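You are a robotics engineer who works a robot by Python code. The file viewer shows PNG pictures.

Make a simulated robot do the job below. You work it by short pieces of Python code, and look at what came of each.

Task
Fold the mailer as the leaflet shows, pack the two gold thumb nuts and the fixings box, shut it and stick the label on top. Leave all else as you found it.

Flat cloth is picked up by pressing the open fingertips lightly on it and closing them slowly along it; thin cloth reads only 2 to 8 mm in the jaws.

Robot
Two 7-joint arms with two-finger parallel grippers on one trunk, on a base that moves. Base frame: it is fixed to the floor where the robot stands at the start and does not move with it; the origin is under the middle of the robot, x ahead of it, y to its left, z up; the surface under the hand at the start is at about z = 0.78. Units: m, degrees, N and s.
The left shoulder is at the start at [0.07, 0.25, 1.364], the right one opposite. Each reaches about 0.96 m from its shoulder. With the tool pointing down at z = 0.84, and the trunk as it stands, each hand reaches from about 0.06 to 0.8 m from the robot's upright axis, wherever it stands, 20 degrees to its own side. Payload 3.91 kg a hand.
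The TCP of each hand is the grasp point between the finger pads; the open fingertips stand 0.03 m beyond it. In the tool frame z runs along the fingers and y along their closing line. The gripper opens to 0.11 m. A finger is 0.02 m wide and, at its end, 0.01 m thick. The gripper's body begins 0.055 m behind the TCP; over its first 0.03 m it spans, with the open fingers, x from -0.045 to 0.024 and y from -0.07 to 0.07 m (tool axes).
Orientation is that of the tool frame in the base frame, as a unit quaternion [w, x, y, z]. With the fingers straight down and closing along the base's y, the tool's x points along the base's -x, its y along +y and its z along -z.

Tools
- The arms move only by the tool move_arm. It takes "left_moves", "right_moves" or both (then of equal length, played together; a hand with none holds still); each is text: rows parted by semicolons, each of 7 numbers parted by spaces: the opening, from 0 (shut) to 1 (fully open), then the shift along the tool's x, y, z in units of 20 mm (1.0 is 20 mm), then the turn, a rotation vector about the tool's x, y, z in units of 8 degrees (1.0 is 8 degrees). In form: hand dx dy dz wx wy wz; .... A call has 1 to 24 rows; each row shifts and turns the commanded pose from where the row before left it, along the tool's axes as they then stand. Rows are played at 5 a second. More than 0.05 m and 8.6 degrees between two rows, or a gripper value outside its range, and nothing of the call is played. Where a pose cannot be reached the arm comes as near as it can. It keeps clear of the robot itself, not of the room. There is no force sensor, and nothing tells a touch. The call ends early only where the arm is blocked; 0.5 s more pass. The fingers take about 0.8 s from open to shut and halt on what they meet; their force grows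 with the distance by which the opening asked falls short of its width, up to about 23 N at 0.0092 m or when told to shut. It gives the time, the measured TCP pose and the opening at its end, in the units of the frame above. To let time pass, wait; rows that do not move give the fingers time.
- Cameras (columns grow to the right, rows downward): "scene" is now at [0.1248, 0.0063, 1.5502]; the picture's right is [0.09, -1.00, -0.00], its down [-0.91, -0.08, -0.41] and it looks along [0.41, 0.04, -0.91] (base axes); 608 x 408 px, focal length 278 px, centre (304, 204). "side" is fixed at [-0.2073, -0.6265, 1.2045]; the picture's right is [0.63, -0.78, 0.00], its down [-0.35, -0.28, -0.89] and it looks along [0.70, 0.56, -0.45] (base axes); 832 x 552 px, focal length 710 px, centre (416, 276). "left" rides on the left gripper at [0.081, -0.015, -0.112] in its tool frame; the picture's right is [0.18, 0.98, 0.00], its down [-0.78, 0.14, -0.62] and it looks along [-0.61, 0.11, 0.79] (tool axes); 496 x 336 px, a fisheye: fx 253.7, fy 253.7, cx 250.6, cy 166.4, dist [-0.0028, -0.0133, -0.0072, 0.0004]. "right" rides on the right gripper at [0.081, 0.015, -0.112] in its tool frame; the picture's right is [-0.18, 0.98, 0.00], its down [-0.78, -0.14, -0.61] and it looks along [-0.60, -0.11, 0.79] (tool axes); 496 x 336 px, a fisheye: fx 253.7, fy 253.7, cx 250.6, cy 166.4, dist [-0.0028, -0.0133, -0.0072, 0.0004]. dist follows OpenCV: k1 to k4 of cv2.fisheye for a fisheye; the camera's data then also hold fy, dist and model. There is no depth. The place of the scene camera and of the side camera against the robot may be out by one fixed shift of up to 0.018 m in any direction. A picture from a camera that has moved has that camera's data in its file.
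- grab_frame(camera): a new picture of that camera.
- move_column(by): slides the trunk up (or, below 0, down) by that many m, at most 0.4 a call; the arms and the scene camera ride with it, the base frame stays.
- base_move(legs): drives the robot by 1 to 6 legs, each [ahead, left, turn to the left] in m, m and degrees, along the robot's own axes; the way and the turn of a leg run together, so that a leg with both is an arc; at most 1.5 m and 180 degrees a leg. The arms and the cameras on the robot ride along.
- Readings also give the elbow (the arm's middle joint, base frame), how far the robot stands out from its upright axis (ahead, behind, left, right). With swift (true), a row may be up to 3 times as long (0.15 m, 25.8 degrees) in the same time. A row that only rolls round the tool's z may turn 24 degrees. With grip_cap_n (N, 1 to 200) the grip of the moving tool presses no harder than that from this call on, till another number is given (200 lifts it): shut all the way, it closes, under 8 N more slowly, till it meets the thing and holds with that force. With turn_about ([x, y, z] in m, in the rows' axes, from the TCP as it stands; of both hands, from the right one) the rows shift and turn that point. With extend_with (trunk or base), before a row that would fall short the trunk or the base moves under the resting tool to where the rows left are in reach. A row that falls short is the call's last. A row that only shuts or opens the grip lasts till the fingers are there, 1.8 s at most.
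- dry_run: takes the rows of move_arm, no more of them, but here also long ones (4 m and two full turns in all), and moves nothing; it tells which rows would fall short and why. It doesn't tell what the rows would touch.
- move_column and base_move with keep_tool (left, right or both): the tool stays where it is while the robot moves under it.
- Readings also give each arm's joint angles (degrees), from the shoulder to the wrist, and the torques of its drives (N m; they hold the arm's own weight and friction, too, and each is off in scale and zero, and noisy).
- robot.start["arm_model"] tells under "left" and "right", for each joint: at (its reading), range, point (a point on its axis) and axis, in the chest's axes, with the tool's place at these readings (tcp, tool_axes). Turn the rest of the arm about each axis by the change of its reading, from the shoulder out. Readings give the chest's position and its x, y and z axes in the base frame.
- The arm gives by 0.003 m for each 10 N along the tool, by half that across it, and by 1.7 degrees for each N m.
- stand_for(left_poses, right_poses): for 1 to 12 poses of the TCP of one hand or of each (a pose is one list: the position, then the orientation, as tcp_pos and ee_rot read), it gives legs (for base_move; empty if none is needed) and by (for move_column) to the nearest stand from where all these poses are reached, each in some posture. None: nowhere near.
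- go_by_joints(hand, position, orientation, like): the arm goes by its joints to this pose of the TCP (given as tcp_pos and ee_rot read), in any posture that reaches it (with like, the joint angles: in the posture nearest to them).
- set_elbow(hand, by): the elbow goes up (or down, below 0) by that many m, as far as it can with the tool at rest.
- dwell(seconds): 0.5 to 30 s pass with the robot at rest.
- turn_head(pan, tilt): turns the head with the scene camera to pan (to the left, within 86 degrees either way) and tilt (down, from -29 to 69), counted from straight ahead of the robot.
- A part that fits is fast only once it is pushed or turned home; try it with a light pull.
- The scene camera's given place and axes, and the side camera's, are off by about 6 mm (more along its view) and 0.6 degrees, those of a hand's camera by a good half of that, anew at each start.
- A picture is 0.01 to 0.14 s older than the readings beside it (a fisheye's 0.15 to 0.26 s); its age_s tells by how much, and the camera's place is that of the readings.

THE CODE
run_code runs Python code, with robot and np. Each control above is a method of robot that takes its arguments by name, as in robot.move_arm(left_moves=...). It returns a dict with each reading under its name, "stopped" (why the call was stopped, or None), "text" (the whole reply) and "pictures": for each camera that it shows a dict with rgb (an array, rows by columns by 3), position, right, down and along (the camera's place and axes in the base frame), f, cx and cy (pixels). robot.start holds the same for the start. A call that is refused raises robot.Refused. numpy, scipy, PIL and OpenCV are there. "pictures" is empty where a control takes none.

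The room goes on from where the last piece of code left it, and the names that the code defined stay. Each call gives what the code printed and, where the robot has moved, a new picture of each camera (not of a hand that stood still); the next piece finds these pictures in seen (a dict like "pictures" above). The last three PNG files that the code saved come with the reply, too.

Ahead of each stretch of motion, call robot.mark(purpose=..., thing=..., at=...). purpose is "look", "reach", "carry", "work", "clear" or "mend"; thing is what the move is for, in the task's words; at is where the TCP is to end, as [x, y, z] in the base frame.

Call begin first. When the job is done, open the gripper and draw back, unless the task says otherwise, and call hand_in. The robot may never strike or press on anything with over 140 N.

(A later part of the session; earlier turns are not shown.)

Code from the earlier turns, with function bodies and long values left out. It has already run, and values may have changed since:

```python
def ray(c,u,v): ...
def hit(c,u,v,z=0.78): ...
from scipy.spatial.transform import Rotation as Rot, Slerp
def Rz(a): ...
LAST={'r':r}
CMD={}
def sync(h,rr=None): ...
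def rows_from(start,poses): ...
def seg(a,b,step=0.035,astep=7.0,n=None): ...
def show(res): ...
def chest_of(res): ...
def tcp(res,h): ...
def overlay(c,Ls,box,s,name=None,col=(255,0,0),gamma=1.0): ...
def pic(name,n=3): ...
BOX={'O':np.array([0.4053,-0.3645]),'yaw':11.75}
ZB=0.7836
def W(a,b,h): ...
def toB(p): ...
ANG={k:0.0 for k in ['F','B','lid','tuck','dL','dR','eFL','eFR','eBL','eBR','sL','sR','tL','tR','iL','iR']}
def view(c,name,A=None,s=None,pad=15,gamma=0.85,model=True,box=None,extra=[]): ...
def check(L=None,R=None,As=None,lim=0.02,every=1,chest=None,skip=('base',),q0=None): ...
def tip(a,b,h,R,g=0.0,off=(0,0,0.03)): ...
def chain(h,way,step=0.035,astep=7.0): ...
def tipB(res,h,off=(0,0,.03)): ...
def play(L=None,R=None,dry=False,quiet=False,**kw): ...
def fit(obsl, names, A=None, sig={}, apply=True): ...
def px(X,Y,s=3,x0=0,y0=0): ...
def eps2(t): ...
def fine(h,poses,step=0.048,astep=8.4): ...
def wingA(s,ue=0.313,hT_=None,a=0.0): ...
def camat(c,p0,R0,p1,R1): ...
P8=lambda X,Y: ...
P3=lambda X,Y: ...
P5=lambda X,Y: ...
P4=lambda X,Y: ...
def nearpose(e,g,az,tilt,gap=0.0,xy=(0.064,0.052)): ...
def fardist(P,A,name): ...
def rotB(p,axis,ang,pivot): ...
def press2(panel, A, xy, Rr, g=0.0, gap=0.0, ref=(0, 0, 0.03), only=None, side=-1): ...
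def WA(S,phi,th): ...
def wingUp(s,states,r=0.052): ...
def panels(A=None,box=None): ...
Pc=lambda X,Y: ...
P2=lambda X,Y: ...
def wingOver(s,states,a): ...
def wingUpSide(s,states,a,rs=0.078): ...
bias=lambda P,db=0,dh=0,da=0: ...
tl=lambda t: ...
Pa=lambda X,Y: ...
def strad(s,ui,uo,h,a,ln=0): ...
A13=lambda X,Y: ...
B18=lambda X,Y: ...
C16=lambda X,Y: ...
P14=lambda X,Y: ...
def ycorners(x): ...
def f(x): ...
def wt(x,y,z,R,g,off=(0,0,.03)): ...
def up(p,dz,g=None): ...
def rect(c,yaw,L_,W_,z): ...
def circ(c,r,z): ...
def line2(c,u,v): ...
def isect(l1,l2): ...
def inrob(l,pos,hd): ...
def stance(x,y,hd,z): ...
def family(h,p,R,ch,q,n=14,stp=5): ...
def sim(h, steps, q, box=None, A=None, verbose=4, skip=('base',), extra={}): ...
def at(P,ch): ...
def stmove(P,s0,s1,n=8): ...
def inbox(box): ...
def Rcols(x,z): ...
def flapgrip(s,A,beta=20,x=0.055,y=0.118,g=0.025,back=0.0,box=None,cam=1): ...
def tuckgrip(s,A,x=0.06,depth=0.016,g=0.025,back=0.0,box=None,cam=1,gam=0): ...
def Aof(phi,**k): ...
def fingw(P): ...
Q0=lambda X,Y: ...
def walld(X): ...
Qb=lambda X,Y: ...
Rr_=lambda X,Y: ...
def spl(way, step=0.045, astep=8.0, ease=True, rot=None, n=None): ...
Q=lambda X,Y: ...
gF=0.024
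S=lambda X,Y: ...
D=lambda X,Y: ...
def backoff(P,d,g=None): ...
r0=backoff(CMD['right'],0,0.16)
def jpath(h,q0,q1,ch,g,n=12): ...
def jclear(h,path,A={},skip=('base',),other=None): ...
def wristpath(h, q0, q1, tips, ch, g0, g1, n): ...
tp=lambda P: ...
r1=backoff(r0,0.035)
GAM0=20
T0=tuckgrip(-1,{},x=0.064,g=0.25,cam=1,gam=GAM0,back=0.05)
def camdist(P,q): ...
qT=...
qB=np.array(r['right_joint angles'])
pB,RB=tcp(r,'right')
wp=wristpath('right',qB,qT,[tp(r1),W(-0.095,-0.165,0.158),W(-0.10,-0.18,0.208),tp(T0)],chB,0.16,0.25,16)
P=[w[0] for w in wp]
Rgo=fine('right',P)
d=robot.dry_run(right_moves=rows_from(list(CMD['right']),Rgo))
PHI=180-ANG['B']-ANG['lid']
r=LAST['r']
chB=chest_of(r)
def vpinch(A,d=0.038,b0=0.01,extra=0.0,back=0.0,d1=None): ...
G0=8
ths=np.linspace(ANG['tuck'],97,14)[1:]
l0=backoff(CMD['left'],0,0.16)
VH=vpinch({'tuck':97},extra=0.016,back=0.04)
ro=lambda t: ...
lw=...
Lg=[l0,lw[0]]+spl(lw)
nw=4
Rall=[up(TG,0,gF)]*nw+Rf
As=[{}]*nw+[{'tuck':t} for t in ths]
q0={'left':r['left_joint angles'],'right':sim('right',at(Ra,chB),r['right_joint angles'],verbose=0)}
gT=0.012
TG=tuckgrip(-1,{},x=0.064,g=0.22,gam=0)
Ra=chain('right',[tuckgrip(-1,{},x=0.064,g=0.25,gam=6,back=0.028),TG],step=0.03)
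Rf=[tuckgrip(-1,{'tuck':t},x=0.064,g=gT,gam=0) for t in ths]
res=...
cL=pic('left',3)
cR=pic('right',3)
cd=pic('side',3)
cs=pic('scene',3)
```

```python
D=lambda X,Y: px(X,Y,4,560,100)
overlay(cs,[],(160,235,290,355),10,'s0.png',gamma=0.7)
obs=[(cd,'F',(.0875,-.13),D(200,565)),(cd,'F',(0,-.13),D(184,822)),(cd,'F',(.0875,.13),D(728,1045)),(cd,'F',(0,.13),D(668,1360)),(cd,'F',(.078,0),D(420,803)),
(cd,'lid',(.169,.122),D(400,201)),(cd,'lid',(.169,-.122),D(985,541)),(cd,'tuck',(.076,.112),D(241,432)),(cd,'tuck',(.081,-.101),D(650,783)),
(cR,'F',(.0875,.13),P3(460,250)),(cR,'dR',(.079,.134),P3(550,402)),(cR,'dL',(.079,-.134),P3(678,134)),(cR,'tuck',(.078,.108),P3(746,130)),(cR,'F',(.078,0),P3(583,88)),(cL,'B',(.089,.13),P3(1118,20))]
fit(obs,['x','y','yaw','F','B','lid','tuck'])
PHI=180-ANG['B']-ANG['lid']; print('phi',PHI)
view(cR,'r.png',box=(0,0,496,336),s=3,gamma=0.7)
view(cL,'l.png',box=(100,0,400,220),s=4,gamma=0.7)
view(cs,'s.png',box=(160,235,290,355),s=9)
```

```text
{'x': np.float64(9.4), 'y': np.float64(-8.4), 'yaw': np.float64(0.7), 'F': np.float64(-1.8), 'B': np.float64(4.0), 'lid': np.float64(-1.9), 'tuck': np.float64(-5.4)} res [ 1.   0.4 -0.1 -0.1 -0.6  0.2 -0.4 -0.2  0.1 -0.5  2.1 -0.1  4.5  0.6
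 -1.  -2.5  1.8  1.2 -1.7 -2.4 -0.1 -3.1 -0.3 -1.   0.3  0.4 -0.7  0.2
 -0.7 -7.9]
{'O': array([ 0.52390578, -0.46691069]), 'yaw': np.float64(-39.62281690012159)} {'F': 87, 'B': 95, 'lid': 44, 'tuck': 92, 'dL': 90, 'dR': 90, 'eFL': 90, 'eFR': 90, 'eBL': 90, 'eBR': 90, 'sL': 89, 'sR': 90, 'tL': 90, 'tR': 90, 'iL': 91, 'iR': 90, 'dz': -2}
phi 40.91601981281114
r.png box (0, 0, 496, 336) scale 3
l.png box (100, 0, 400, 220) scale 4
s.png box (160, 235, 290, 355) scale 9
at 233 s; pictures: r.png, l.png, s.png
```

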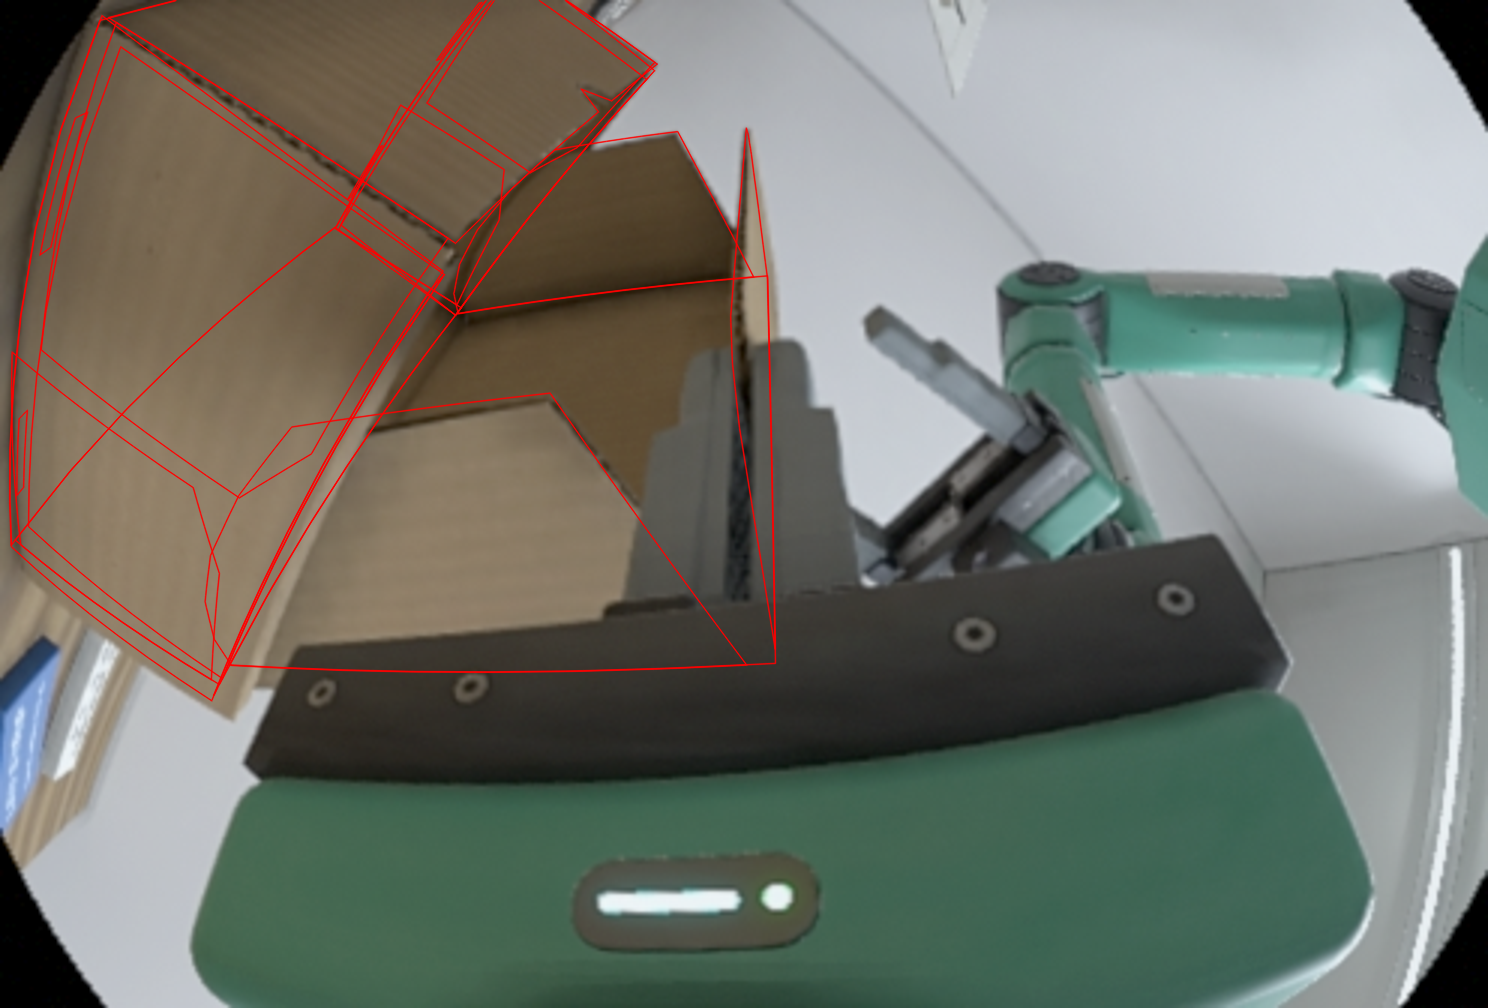

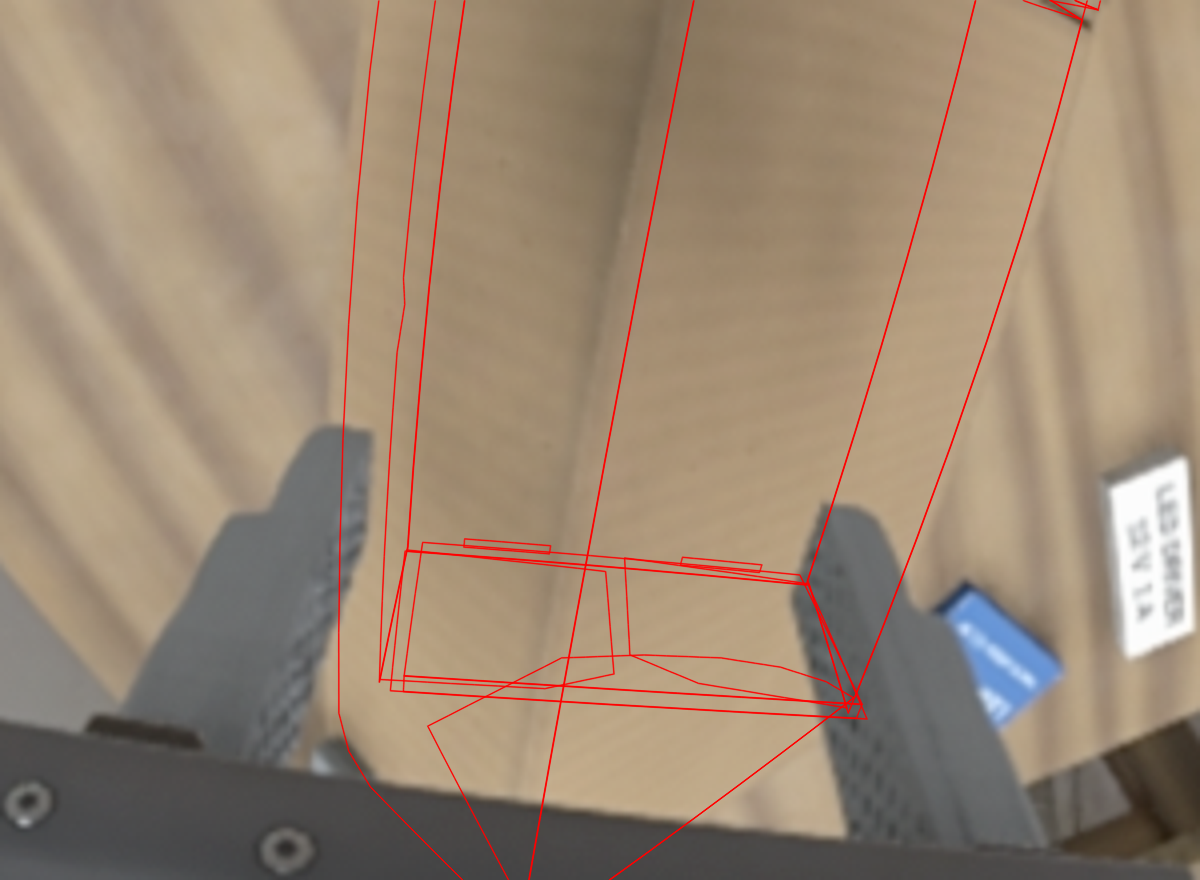

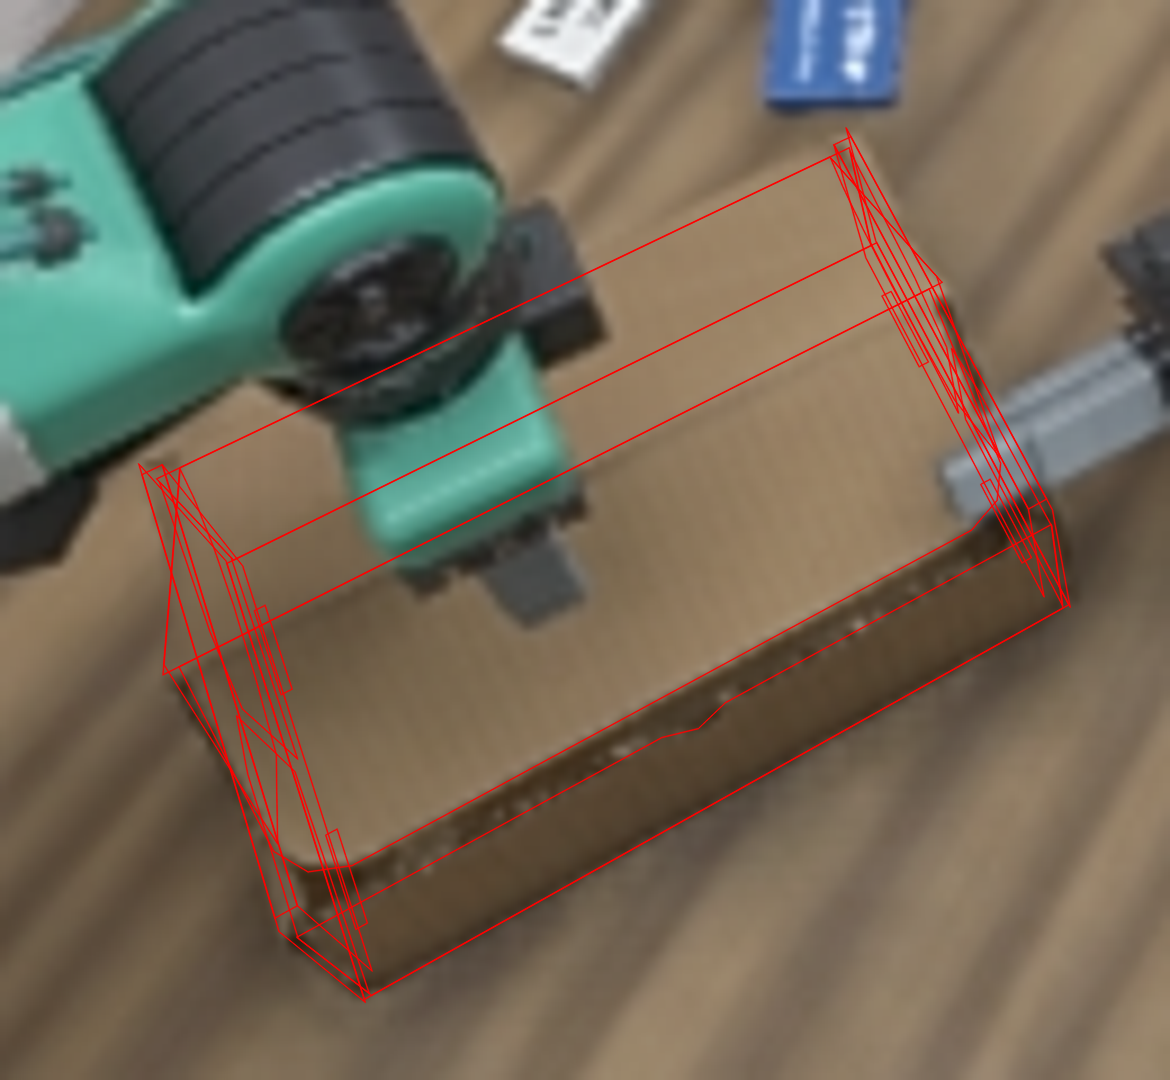

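```python
r=LAST['r']; pR,RR=tcp(r,'right'); nT=RR.apply([0,1,0]); nT=nT if nT[2]>0 else -nT
def hitplane(c,uv,p0,n): d=ray(c,*uv); return c['position']+d*((p0-c['position'])@n)/(d@n)
Ql=lambda X,Y: px(X,Y,4,100,0)
print('tuck dir deg',np.degrees(np.arctan2(*Rz(-BOX['yaw']).apply(RR.apply([1,0,0]))[[2,0]]*[1,-1])),'n',Rz(-BOX['yaw']).apply(nT).round(3),'grip',tipB(r,'right').round(4))
for p in ((655,30),(612,250),(570,490),(527,760)): print('apex',toB(hitplane(cL,Ql(*p),pR+0.002*nT,nT)).round(4))
for p in ((360,30),(335,300),(315,690)): print('tip',toB(hitplane(cL,Ql(*p),pR+0.002*nT,nT)).round(4))
print('side: corners',toB(hitplane(cd,D(400,201),pR,nT)).round(4),toB(hitplane(cd,D(968,535),pR,nT)).round(4))
pn=panels(); print('model apex',toB(pn['Mtuck'][:3,3]).round(4),'tip',toB((pn['Mtuck']@[.081,0,0,1])[:3]).round(4),'hinge',toB(pn['Mlid'][:3,3]).round(4),'F top',toB((pn['MF']@[.0875,0,0,1])[:3]).round(4))
print('rear edge',[toB(hit(cL,*Ql(*p),z=ZB+0.0885)).round(4) for p in ((1085,40),(1030,250),(960,480))])
overlay(cR,[],(130,10,300,190),7,'r.png',gamma=0.6)
```

```text
tuck dir deg -53.6779521194086 n [-0.806  0.008  0.592] grip [-0.0924 -0.1005  0.1494]
apex [-0.0542  0.0897  0.2022]
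apex [-0.0546  0.0551  0.2022]
apex [-0.0547  0.013   0.2026]
apex [-0.0546 -0.0493  0.2035]
tip [-0.103   0.0807  0.1359]
tip [-0.1034  0.0203  0.1362]
tip [-0.1073 -0.0953  0.1325]
side: corners [-0.0537  0.1182  0.1991] [-0.0558 -0.1198  0.1994]
model apex [-0.0489 -0.      0.1979] tip [-0.1002  0.      0.1352] hinge [0.0788 0.     0.0872] F top [-0.0914  0.      0.0859]
rear edge [array([0.0806, 0.1163, 0.0885]), array([0.0826, 0.0497, 0.0885]), array([ 0.0859, -0.029 ,  0.0885])]
at 233 s; pictures: r.png
```

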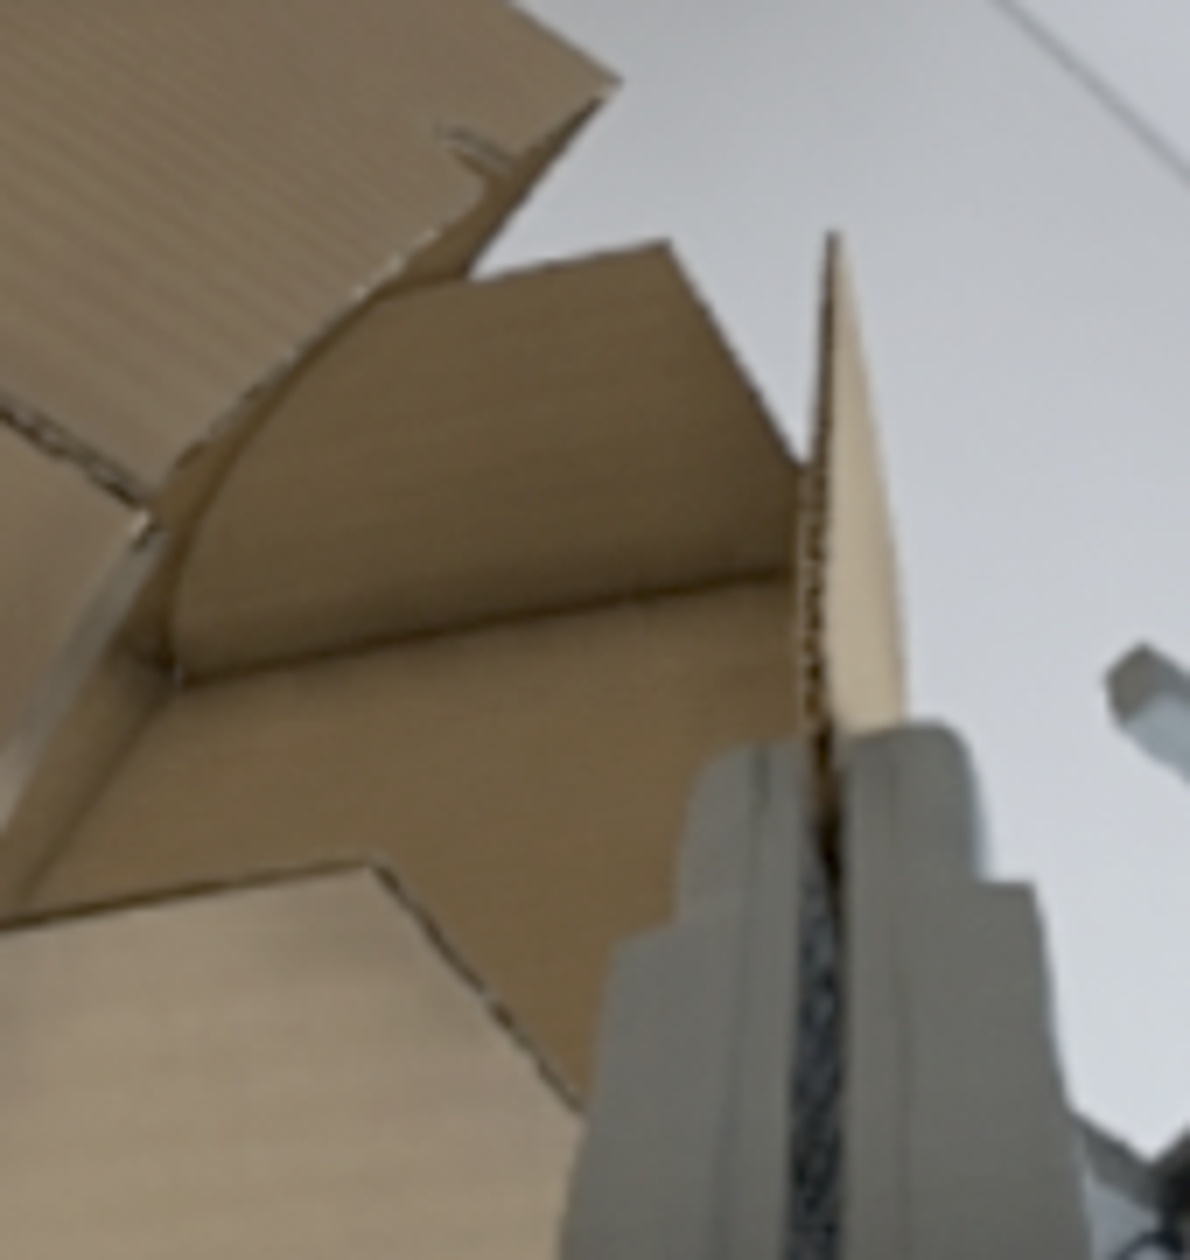

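```python
HG=np.array([0.080,0.0875]); LL=0.174
def V2d(phi,th,d=0.038,b0=0.01,extra=0.0,back=0.0,d1=None,g=None):
    f=np.radians(phi); t=np.radians(phi-th); d1=d1 or d
    u=np.array([-np.cos(f),np.sin(f)]); tt=np.array([-np.cos(t),np.sin(t)]); P=HG+LL*u
    C1=P-d1*u+0.00225*np.array([np.sin(f),np.cos(f)]); C2=P+d*tt+0.00225*np.array([np.sin(t),np.cos(t)])
    A_,B_=W(C1[0],b0,C1[1]),W(C2[0],b0,C2[1]); x=Rz(BOX['yaw']).apply([0,1,0]); y=B_-A_; w=np.linalg.norm(y); y/=w; z=np.cross(x,y)
    if z[2]>0: z=-z
    return [(A_+B_)/2-z*(0.03+back),Rcols(x,z),(w+extra)/0.11 if g is None else g]
sync('left')
PH=40.3
V0=V2d(PH,100,extra=0.010); V1_=V2d(PH,100,extra=-0.002)
print(toB(tp(V0)).round(4),V0[2]*.11,V1_[2]*.11,toB(tp(CMD['left'])).round(4))
Rr1=rotB(CMD['right'],[0,1,0],-6,(-0.053,0,0.200)); print(toB(tp(Rr1)).round(4))
La=seg(CMD['left'],V0,n=3)
robot.mark(purpose='reach',thing="lid's front corner and tuck flap",at=[float(v) for v in V0[0]])
res=play(La+[V1_],seg(CMD['right'],Rr1,n=2))
cL=pic('left',3); cR=pic('right',3); cd=pic('side',3)
overlay(cR,[],(130,10,330,210),6,'r.png',gamma=0.6)
overlay(cd,[],(590,100,832,400),4,'d.png',gamma=0.8)
overlay(cL,[],(130,40,380,220),5,'l.png',gamma=0.8)
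```

```text
[-0.048   0.01    0.1728] 0.06229905833021239 0.050299058330212386 [-0.0531  0.0157  0.2128]
[-0.0849 -0.1     0.1473]
t 234.7 chest z 1.4886
left [ 0.4875 -0.4289  0.987 ] err mm [-1.9 -3.6  1.1] deg [ 0.1  0.  -0. ] w 0.0505 q [50.7, 25.9, -88.8, 97.6, 42.4, -78.6, -4.0] elb [0.6485, -0.0963, 1.2546] tq [18.72, 0.68, 7.94, 4.78, -0.12, -0.07, 0.01]
right [ 0.3747 -0.5123  0.9303] err mm [-0.6  0.4 -0.6] deg [ 0.6  0.3 -0.2] w 0.002 q [43.5, 24.9, -102.1, 50.8, 4.8, 70.0, 66.4] elb [0.0185, -0.5995, 1.2165] tq [20.29, 3.3, 8.9, 1.26, 1.09, 0.67, -0.39]
at 235 s; pictures: scene, right, left, side, r.png, d.png, l.png
```

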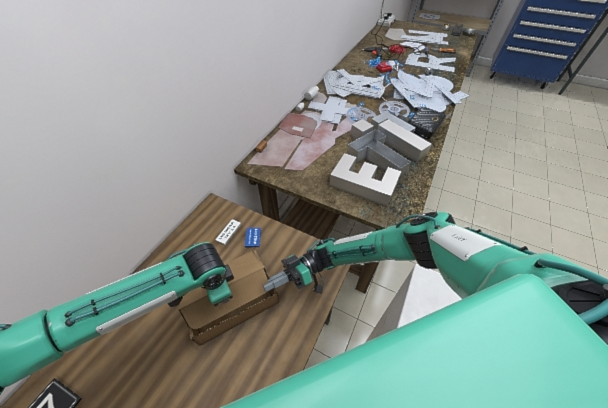

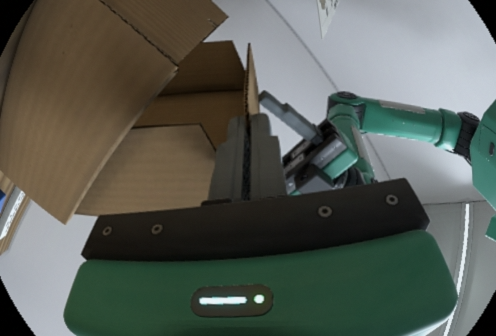

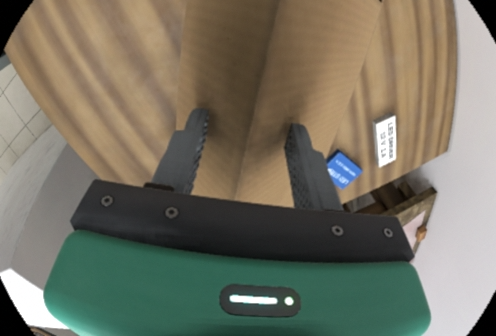

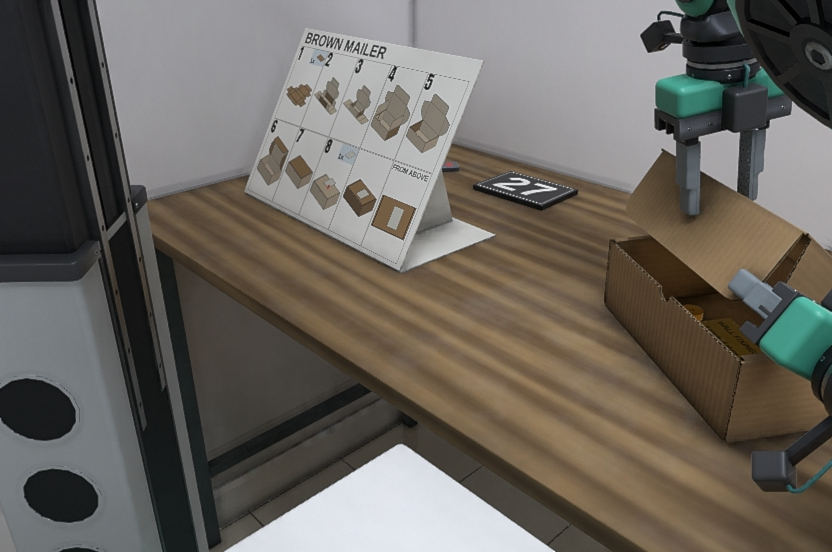

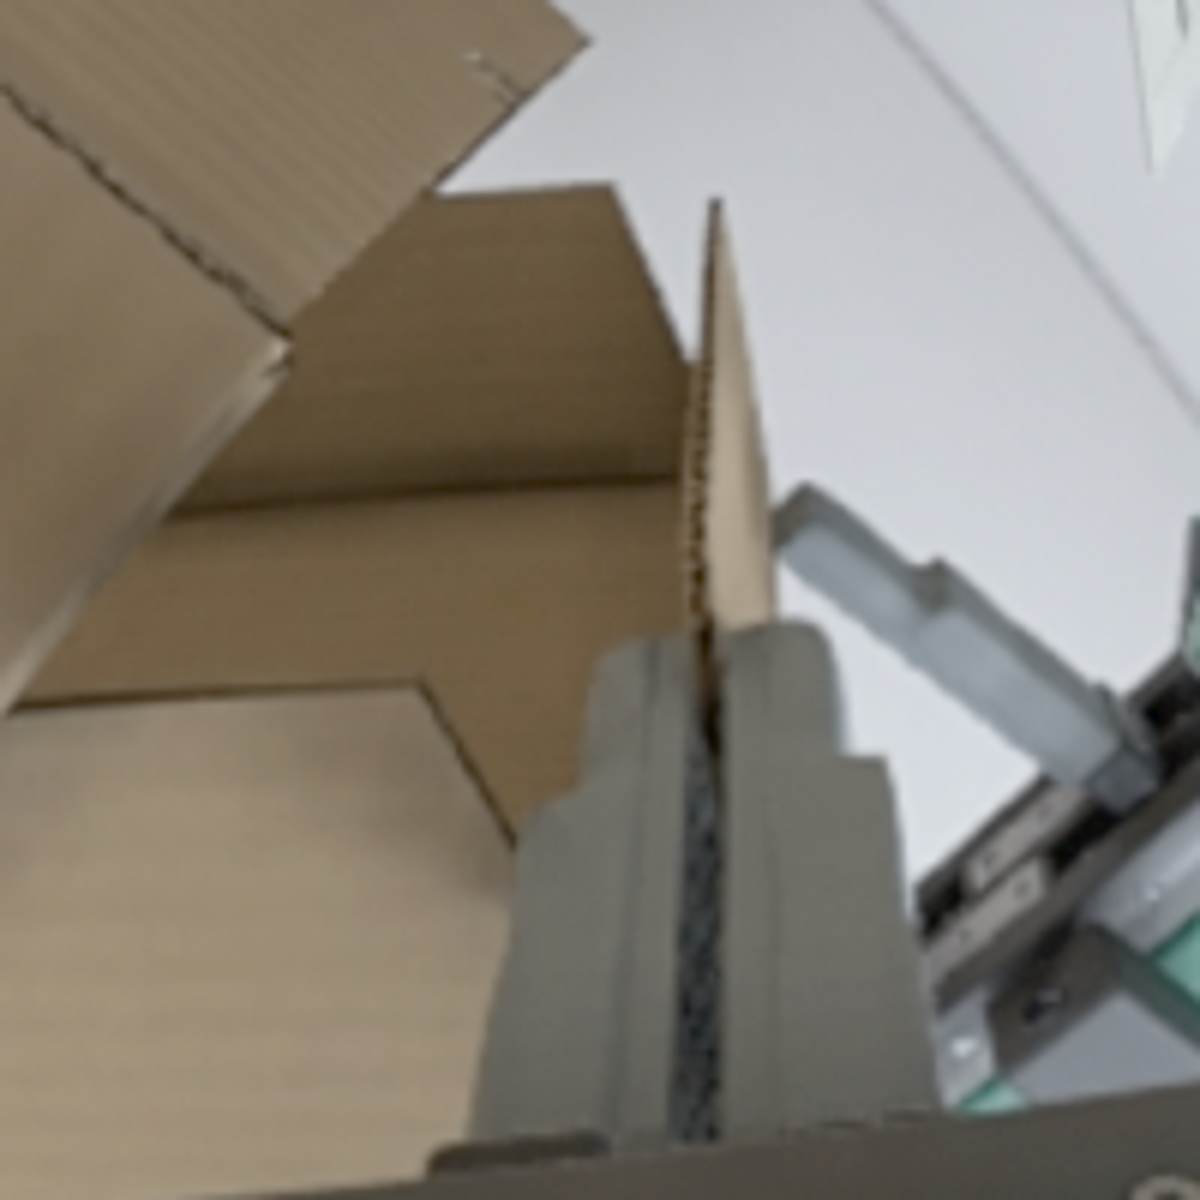

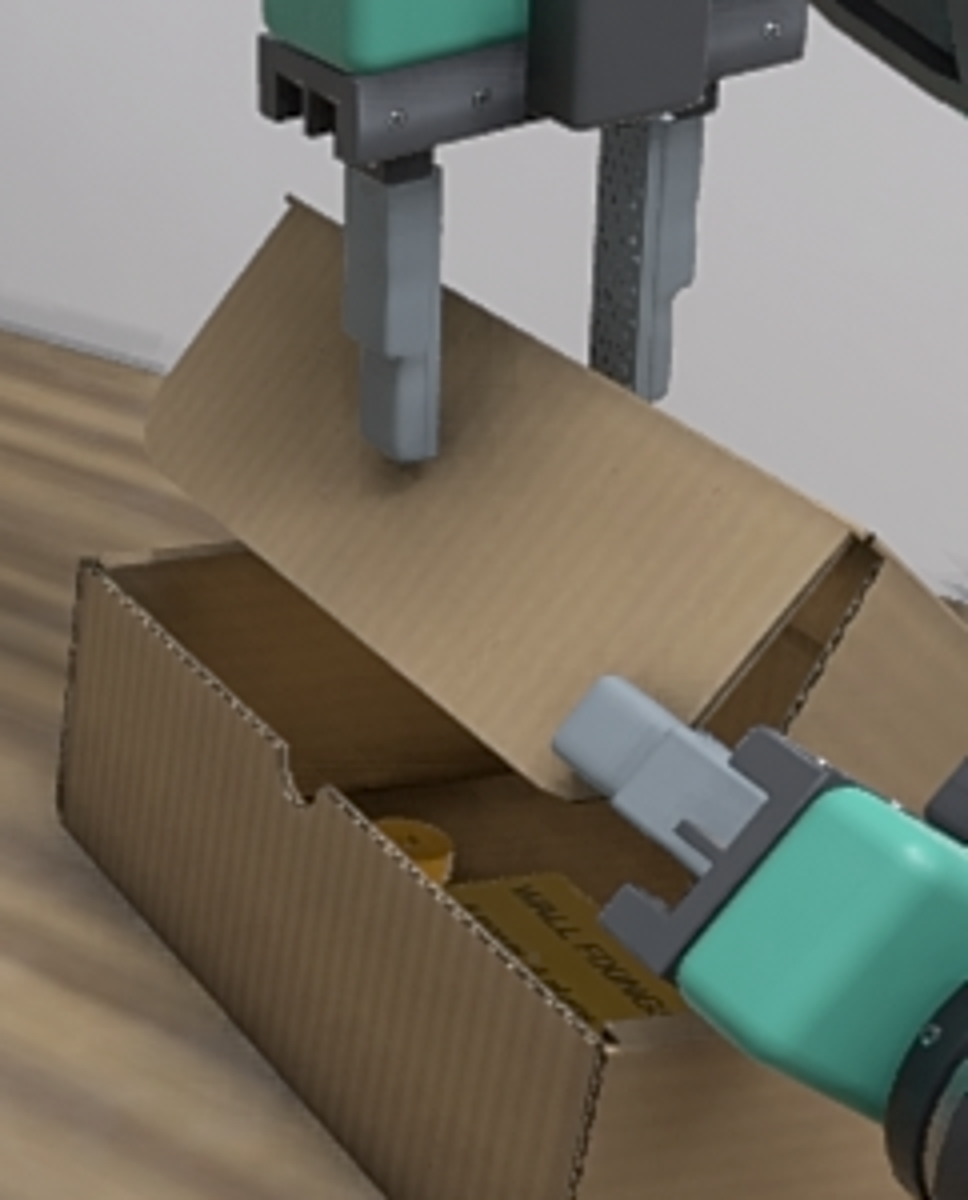

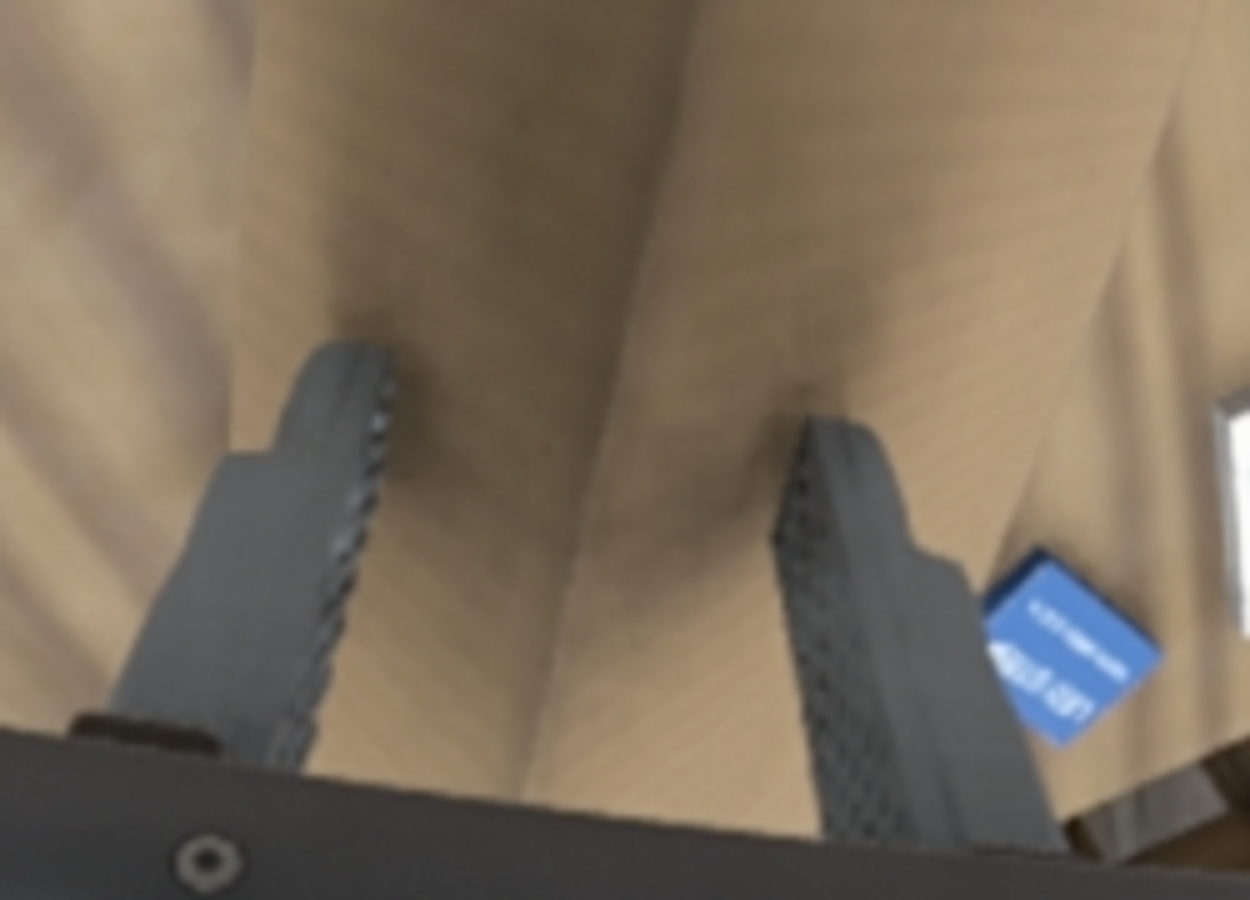

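```python
Va=V2d(PH,101,back=-0.002,g=0.047/0.11)
ro_=backoff(CMD['right'],0,0.0075/0.11)
Rw=[CMD['right'],CMD['right'],ro_,ro_,backoff(ro_,0.025),up(backoff(ro_,0.055),0.012),up(backoff(ro_,0.07),0.035)]
Vb=V2d(PH,111,back=-0.002,g=0.0435/0.11); Vc=V2d(PH,121,back=-0.002,g=0.039/0.11)
Lw=[up(Va,0,CMD['left'][2]),Va,Va,Va,Va,Va,Vb,Vc,Vc]
robot.mark(purpose='work',thing="fold the tuck flap inward",at=[float(v) for v in Vc[0]])
res=play(Lw,Rw)
cL=pic('left',3); cR=pic('right',3); cd=pic('side',3)
def prof(phi,th,b):
    f=np.radians(phi); t=np.radians(phi-th); P=HG+LL*np.array([-np.cos(f),np.sin(f)]); T=P+0.081*np.array([-np.cos(t),np.sin(t)])
    return np.array([W(q[0],b,q[1]) for q in (HG,P,T)])
ex=[prof(PH,120,s*0.1175) for s in (1,-1)]
overlay(cR,ex,(100,10,350,220),5,'r.png',gamma=0.6)
overlay(cd,ex,(590,100,832,400),4,'d.png',gamma=0.8)
overlay(cL,[],(130,40,380,220),5,'l.png',gamma=0.8)
```

```text
t 236.8 chest z 1.49
left [ 0.489  -0.4312  0.9833] err mm [-1.7 -4.7  3.4] deg [-0.2  0.  -0. ] w 0.0392 q [49.3, 25.7, -91.5, 99.7, 29.1, -78.4, 2.2] elb [0.6485, -0.0901, 1.2491] tq [17.65, 1.74, 7.51, 4.51, -0.5, -0.11, 0.01]
right [ 0.3301 -0.5643  0.9645] err mm [ 0.1  1.7 -1.3] deg [0.1 0.3 0. ] w 0.0078 q [47.0, 32.9, -103.3, 56.1, 4.8, 72.8, 67.7] elb [-0.0201, -0.6319, 1.2515] tq [19.94, 5.24, 10.24, 1.46, 1.03, 0.77, -0.17]
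at 237 s; pictures: scene, right, left, side, r.png, d.png, l.png
```

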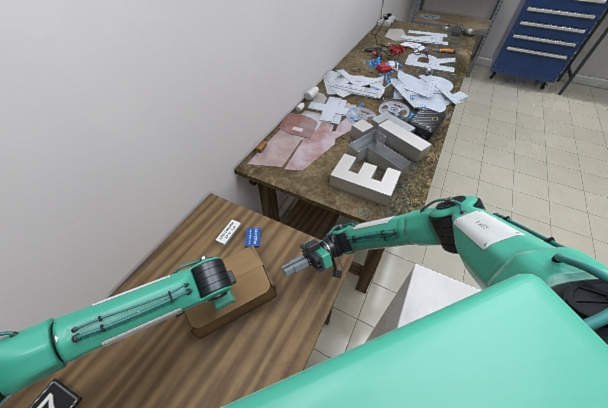

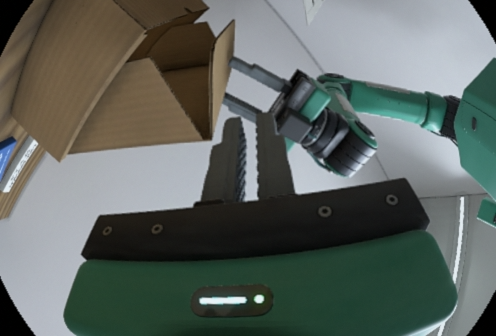

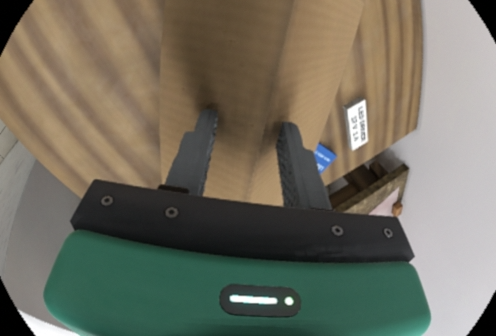

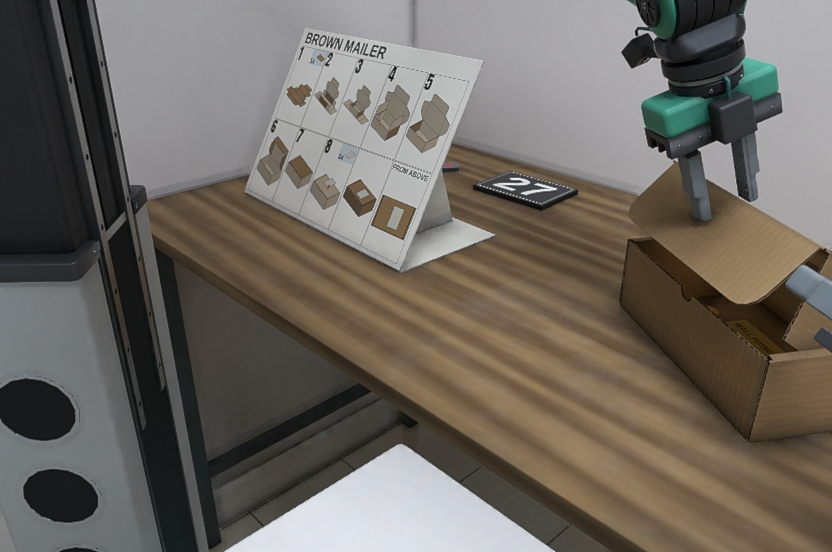

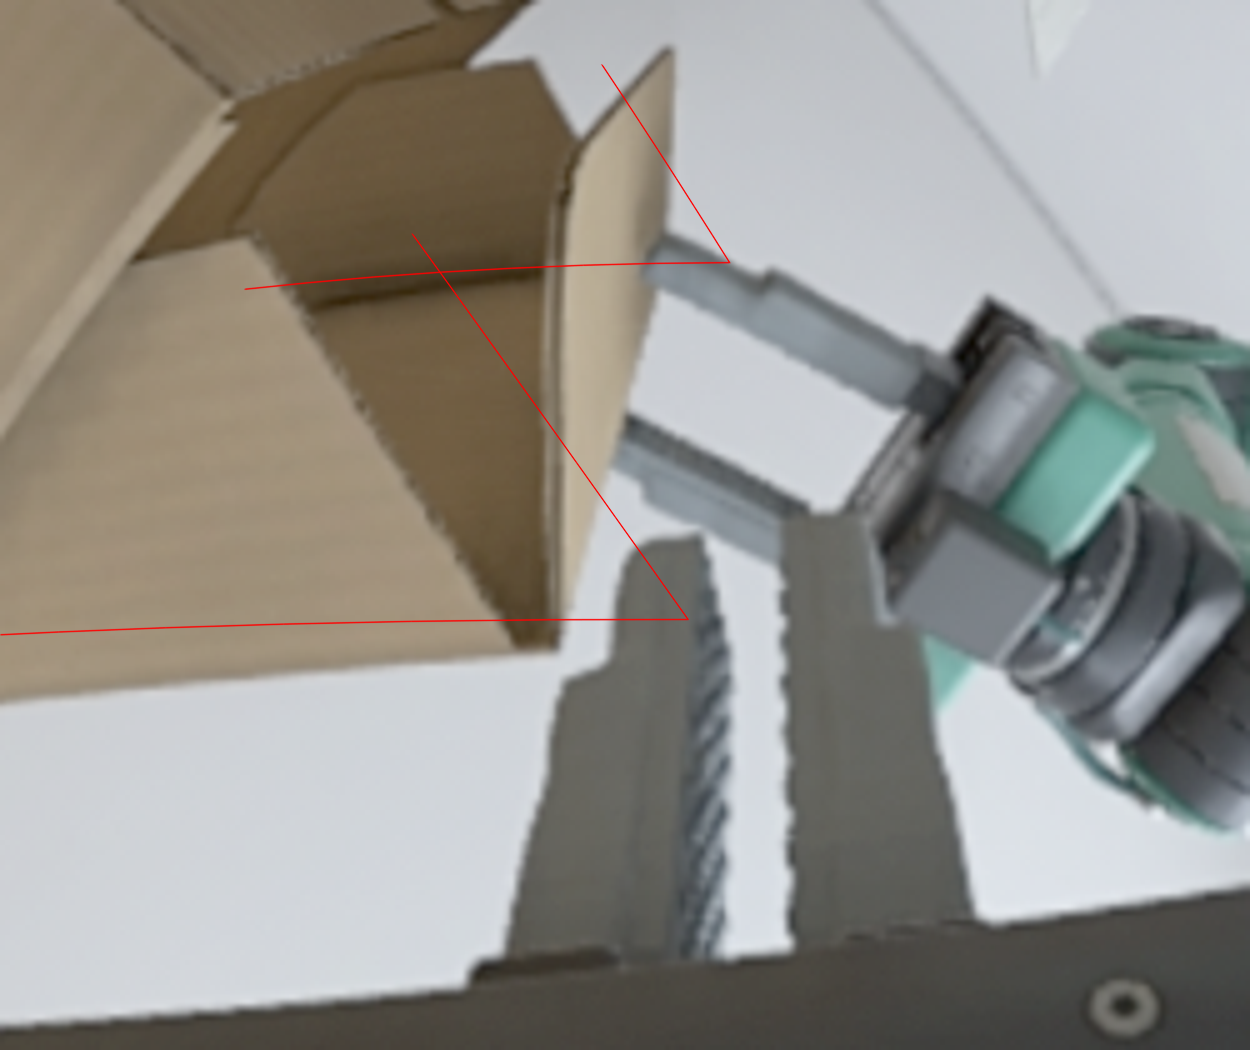

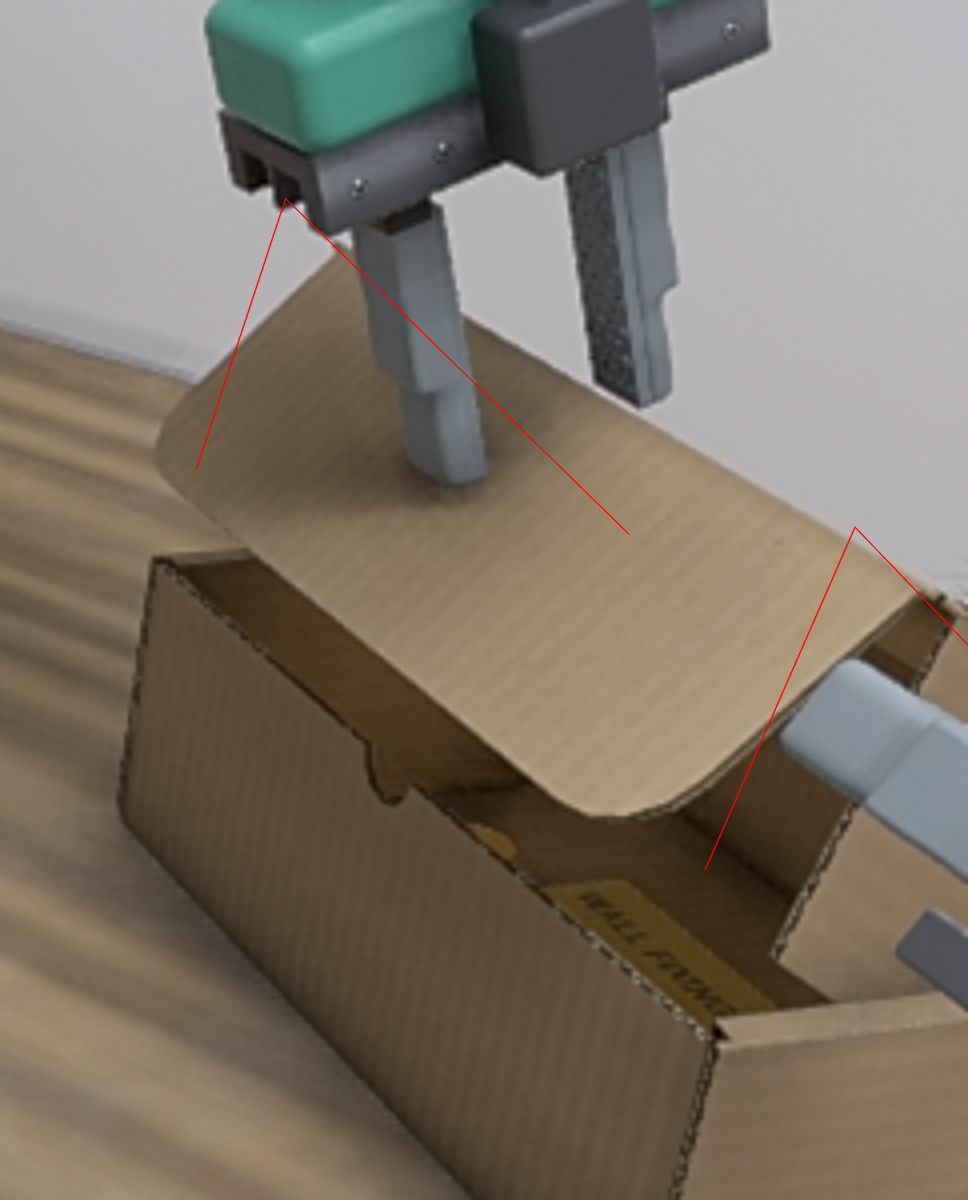

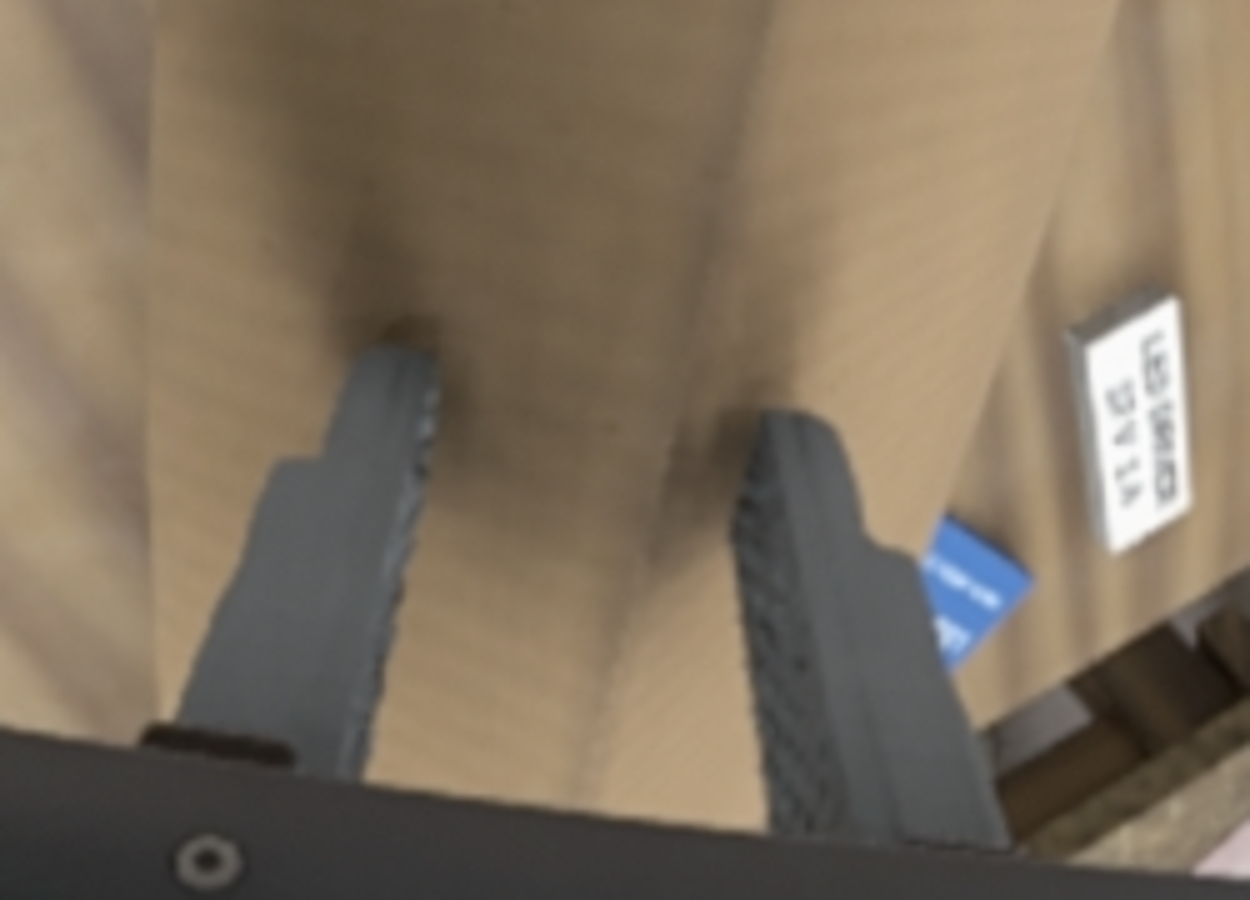

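```python
cs=pic('scene',4); cd=pic('side',4)
D=lambda X,Y: px(X,Y,4,590,100); Q=lambda X,Y: px(X,Y,5,100,10)
obs=[(cd,'F',(.0875,-.13),D(160,562)),(cd,'F',(0,-.13),D(122,812)),(cd,'F',(.0875,.13),D(717,1037)),(cd,'F',(0,.13),np.array([750.5,438.5])),(cd,'F',(.078,0),D(392,802)),
(cd,'lid',(.169,.122),D(335,240)),(cd,'lid',(.169,-.122),D(940,597)),(cd,'tuck',(.076,.112),D(158,452)),(cd,'tuck',(.076,-.112),D(615,816)),(cd,'dR',(.079,.134),D(776,958)),
(cR,'F',(.0875,.13),Q(228,100)),(cR,'dR',(.079,.134),Q(252,235)),(cR,'dL',(.079,-.134),Q(535,58)),(cR,'tuck',(.078,.108),Q(668,47)),(cR,'lid',(.169,-.122),Q(556,648)),(cR,'tuck',(.076,-.112),Q(560,185))]
ANG['B']=93
fit(obs,['x','y','yaw','F','lid','tuck','B'])
PHI=180-ANG['B']-ANG['lid']; print('phi',PHI)
LEDc=rect(np.array([0.562,-0.714]),111.3,.083,.055,0.791)
print([toB(p).round(3) for p in LEDc[:4]])
view(cs,'s.png',box=(160,205,300,345),s=8,extra=[LEDc])
view(cR,'r.png',box=(0,0,496,336),s=3,gamma=0.7)
view(cd,'d.png',box=(590,100,832,460),s=4)
```

```text
{'x': np.float64(15.0), 'y': np.float64(-16.2), 'yaw': np.float64(-0.0), 'F': np.float64(1.2), 'lid': np.float64(6.4), 'tuck': np.float64(-10.1), 'B': np.float64(0.7)} res [ 0.7  0.5  2.9  1.8 -1.4  0.9 -0.9  0.3 -0.6 -1.1 -0.1  0.2 -0.  -0.4
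 -2.1 -1.2  2.3  2.6 -2.1 -1.2 -1.3  0.2 -0.4 -0.8 -1.1 -0.7  0.3 -0.1
 -0.8 -0.1  0.   1.6]
{'O': array([ 0.5389458 , -0.48311533]), 'yaw': np.float64(-39.65193677152338)} {'F': 88, 'B': 94, 'lid': 51, 'tuck': 81, 'dL': 90, 'dR': 90, 'eFL': 90, 'eFR': 90, 'eBL': 90, 'eBR': 90, 'sL': 89, 'sR': 90, 'tL': 90, 'tR': 90, 'iL': 91, 'iR': 90, 'dz': -2}
phi 35.79433091591954
[array([ 0.115, -0.167,  0.007]), array([ 0.142, -0.119,  0.007]), array([ 0.215, -0.159,  0.007]), array([ 0.188, -0.207,  0.007])]
s.png box (160, 205, 300, 345) scale 8
r.png box (0, 0, 496, 336) scale 3
d.png box (590, 100, 832, 460) scale 4
at 237 s; pictures: s.png, r.png, d.png
```

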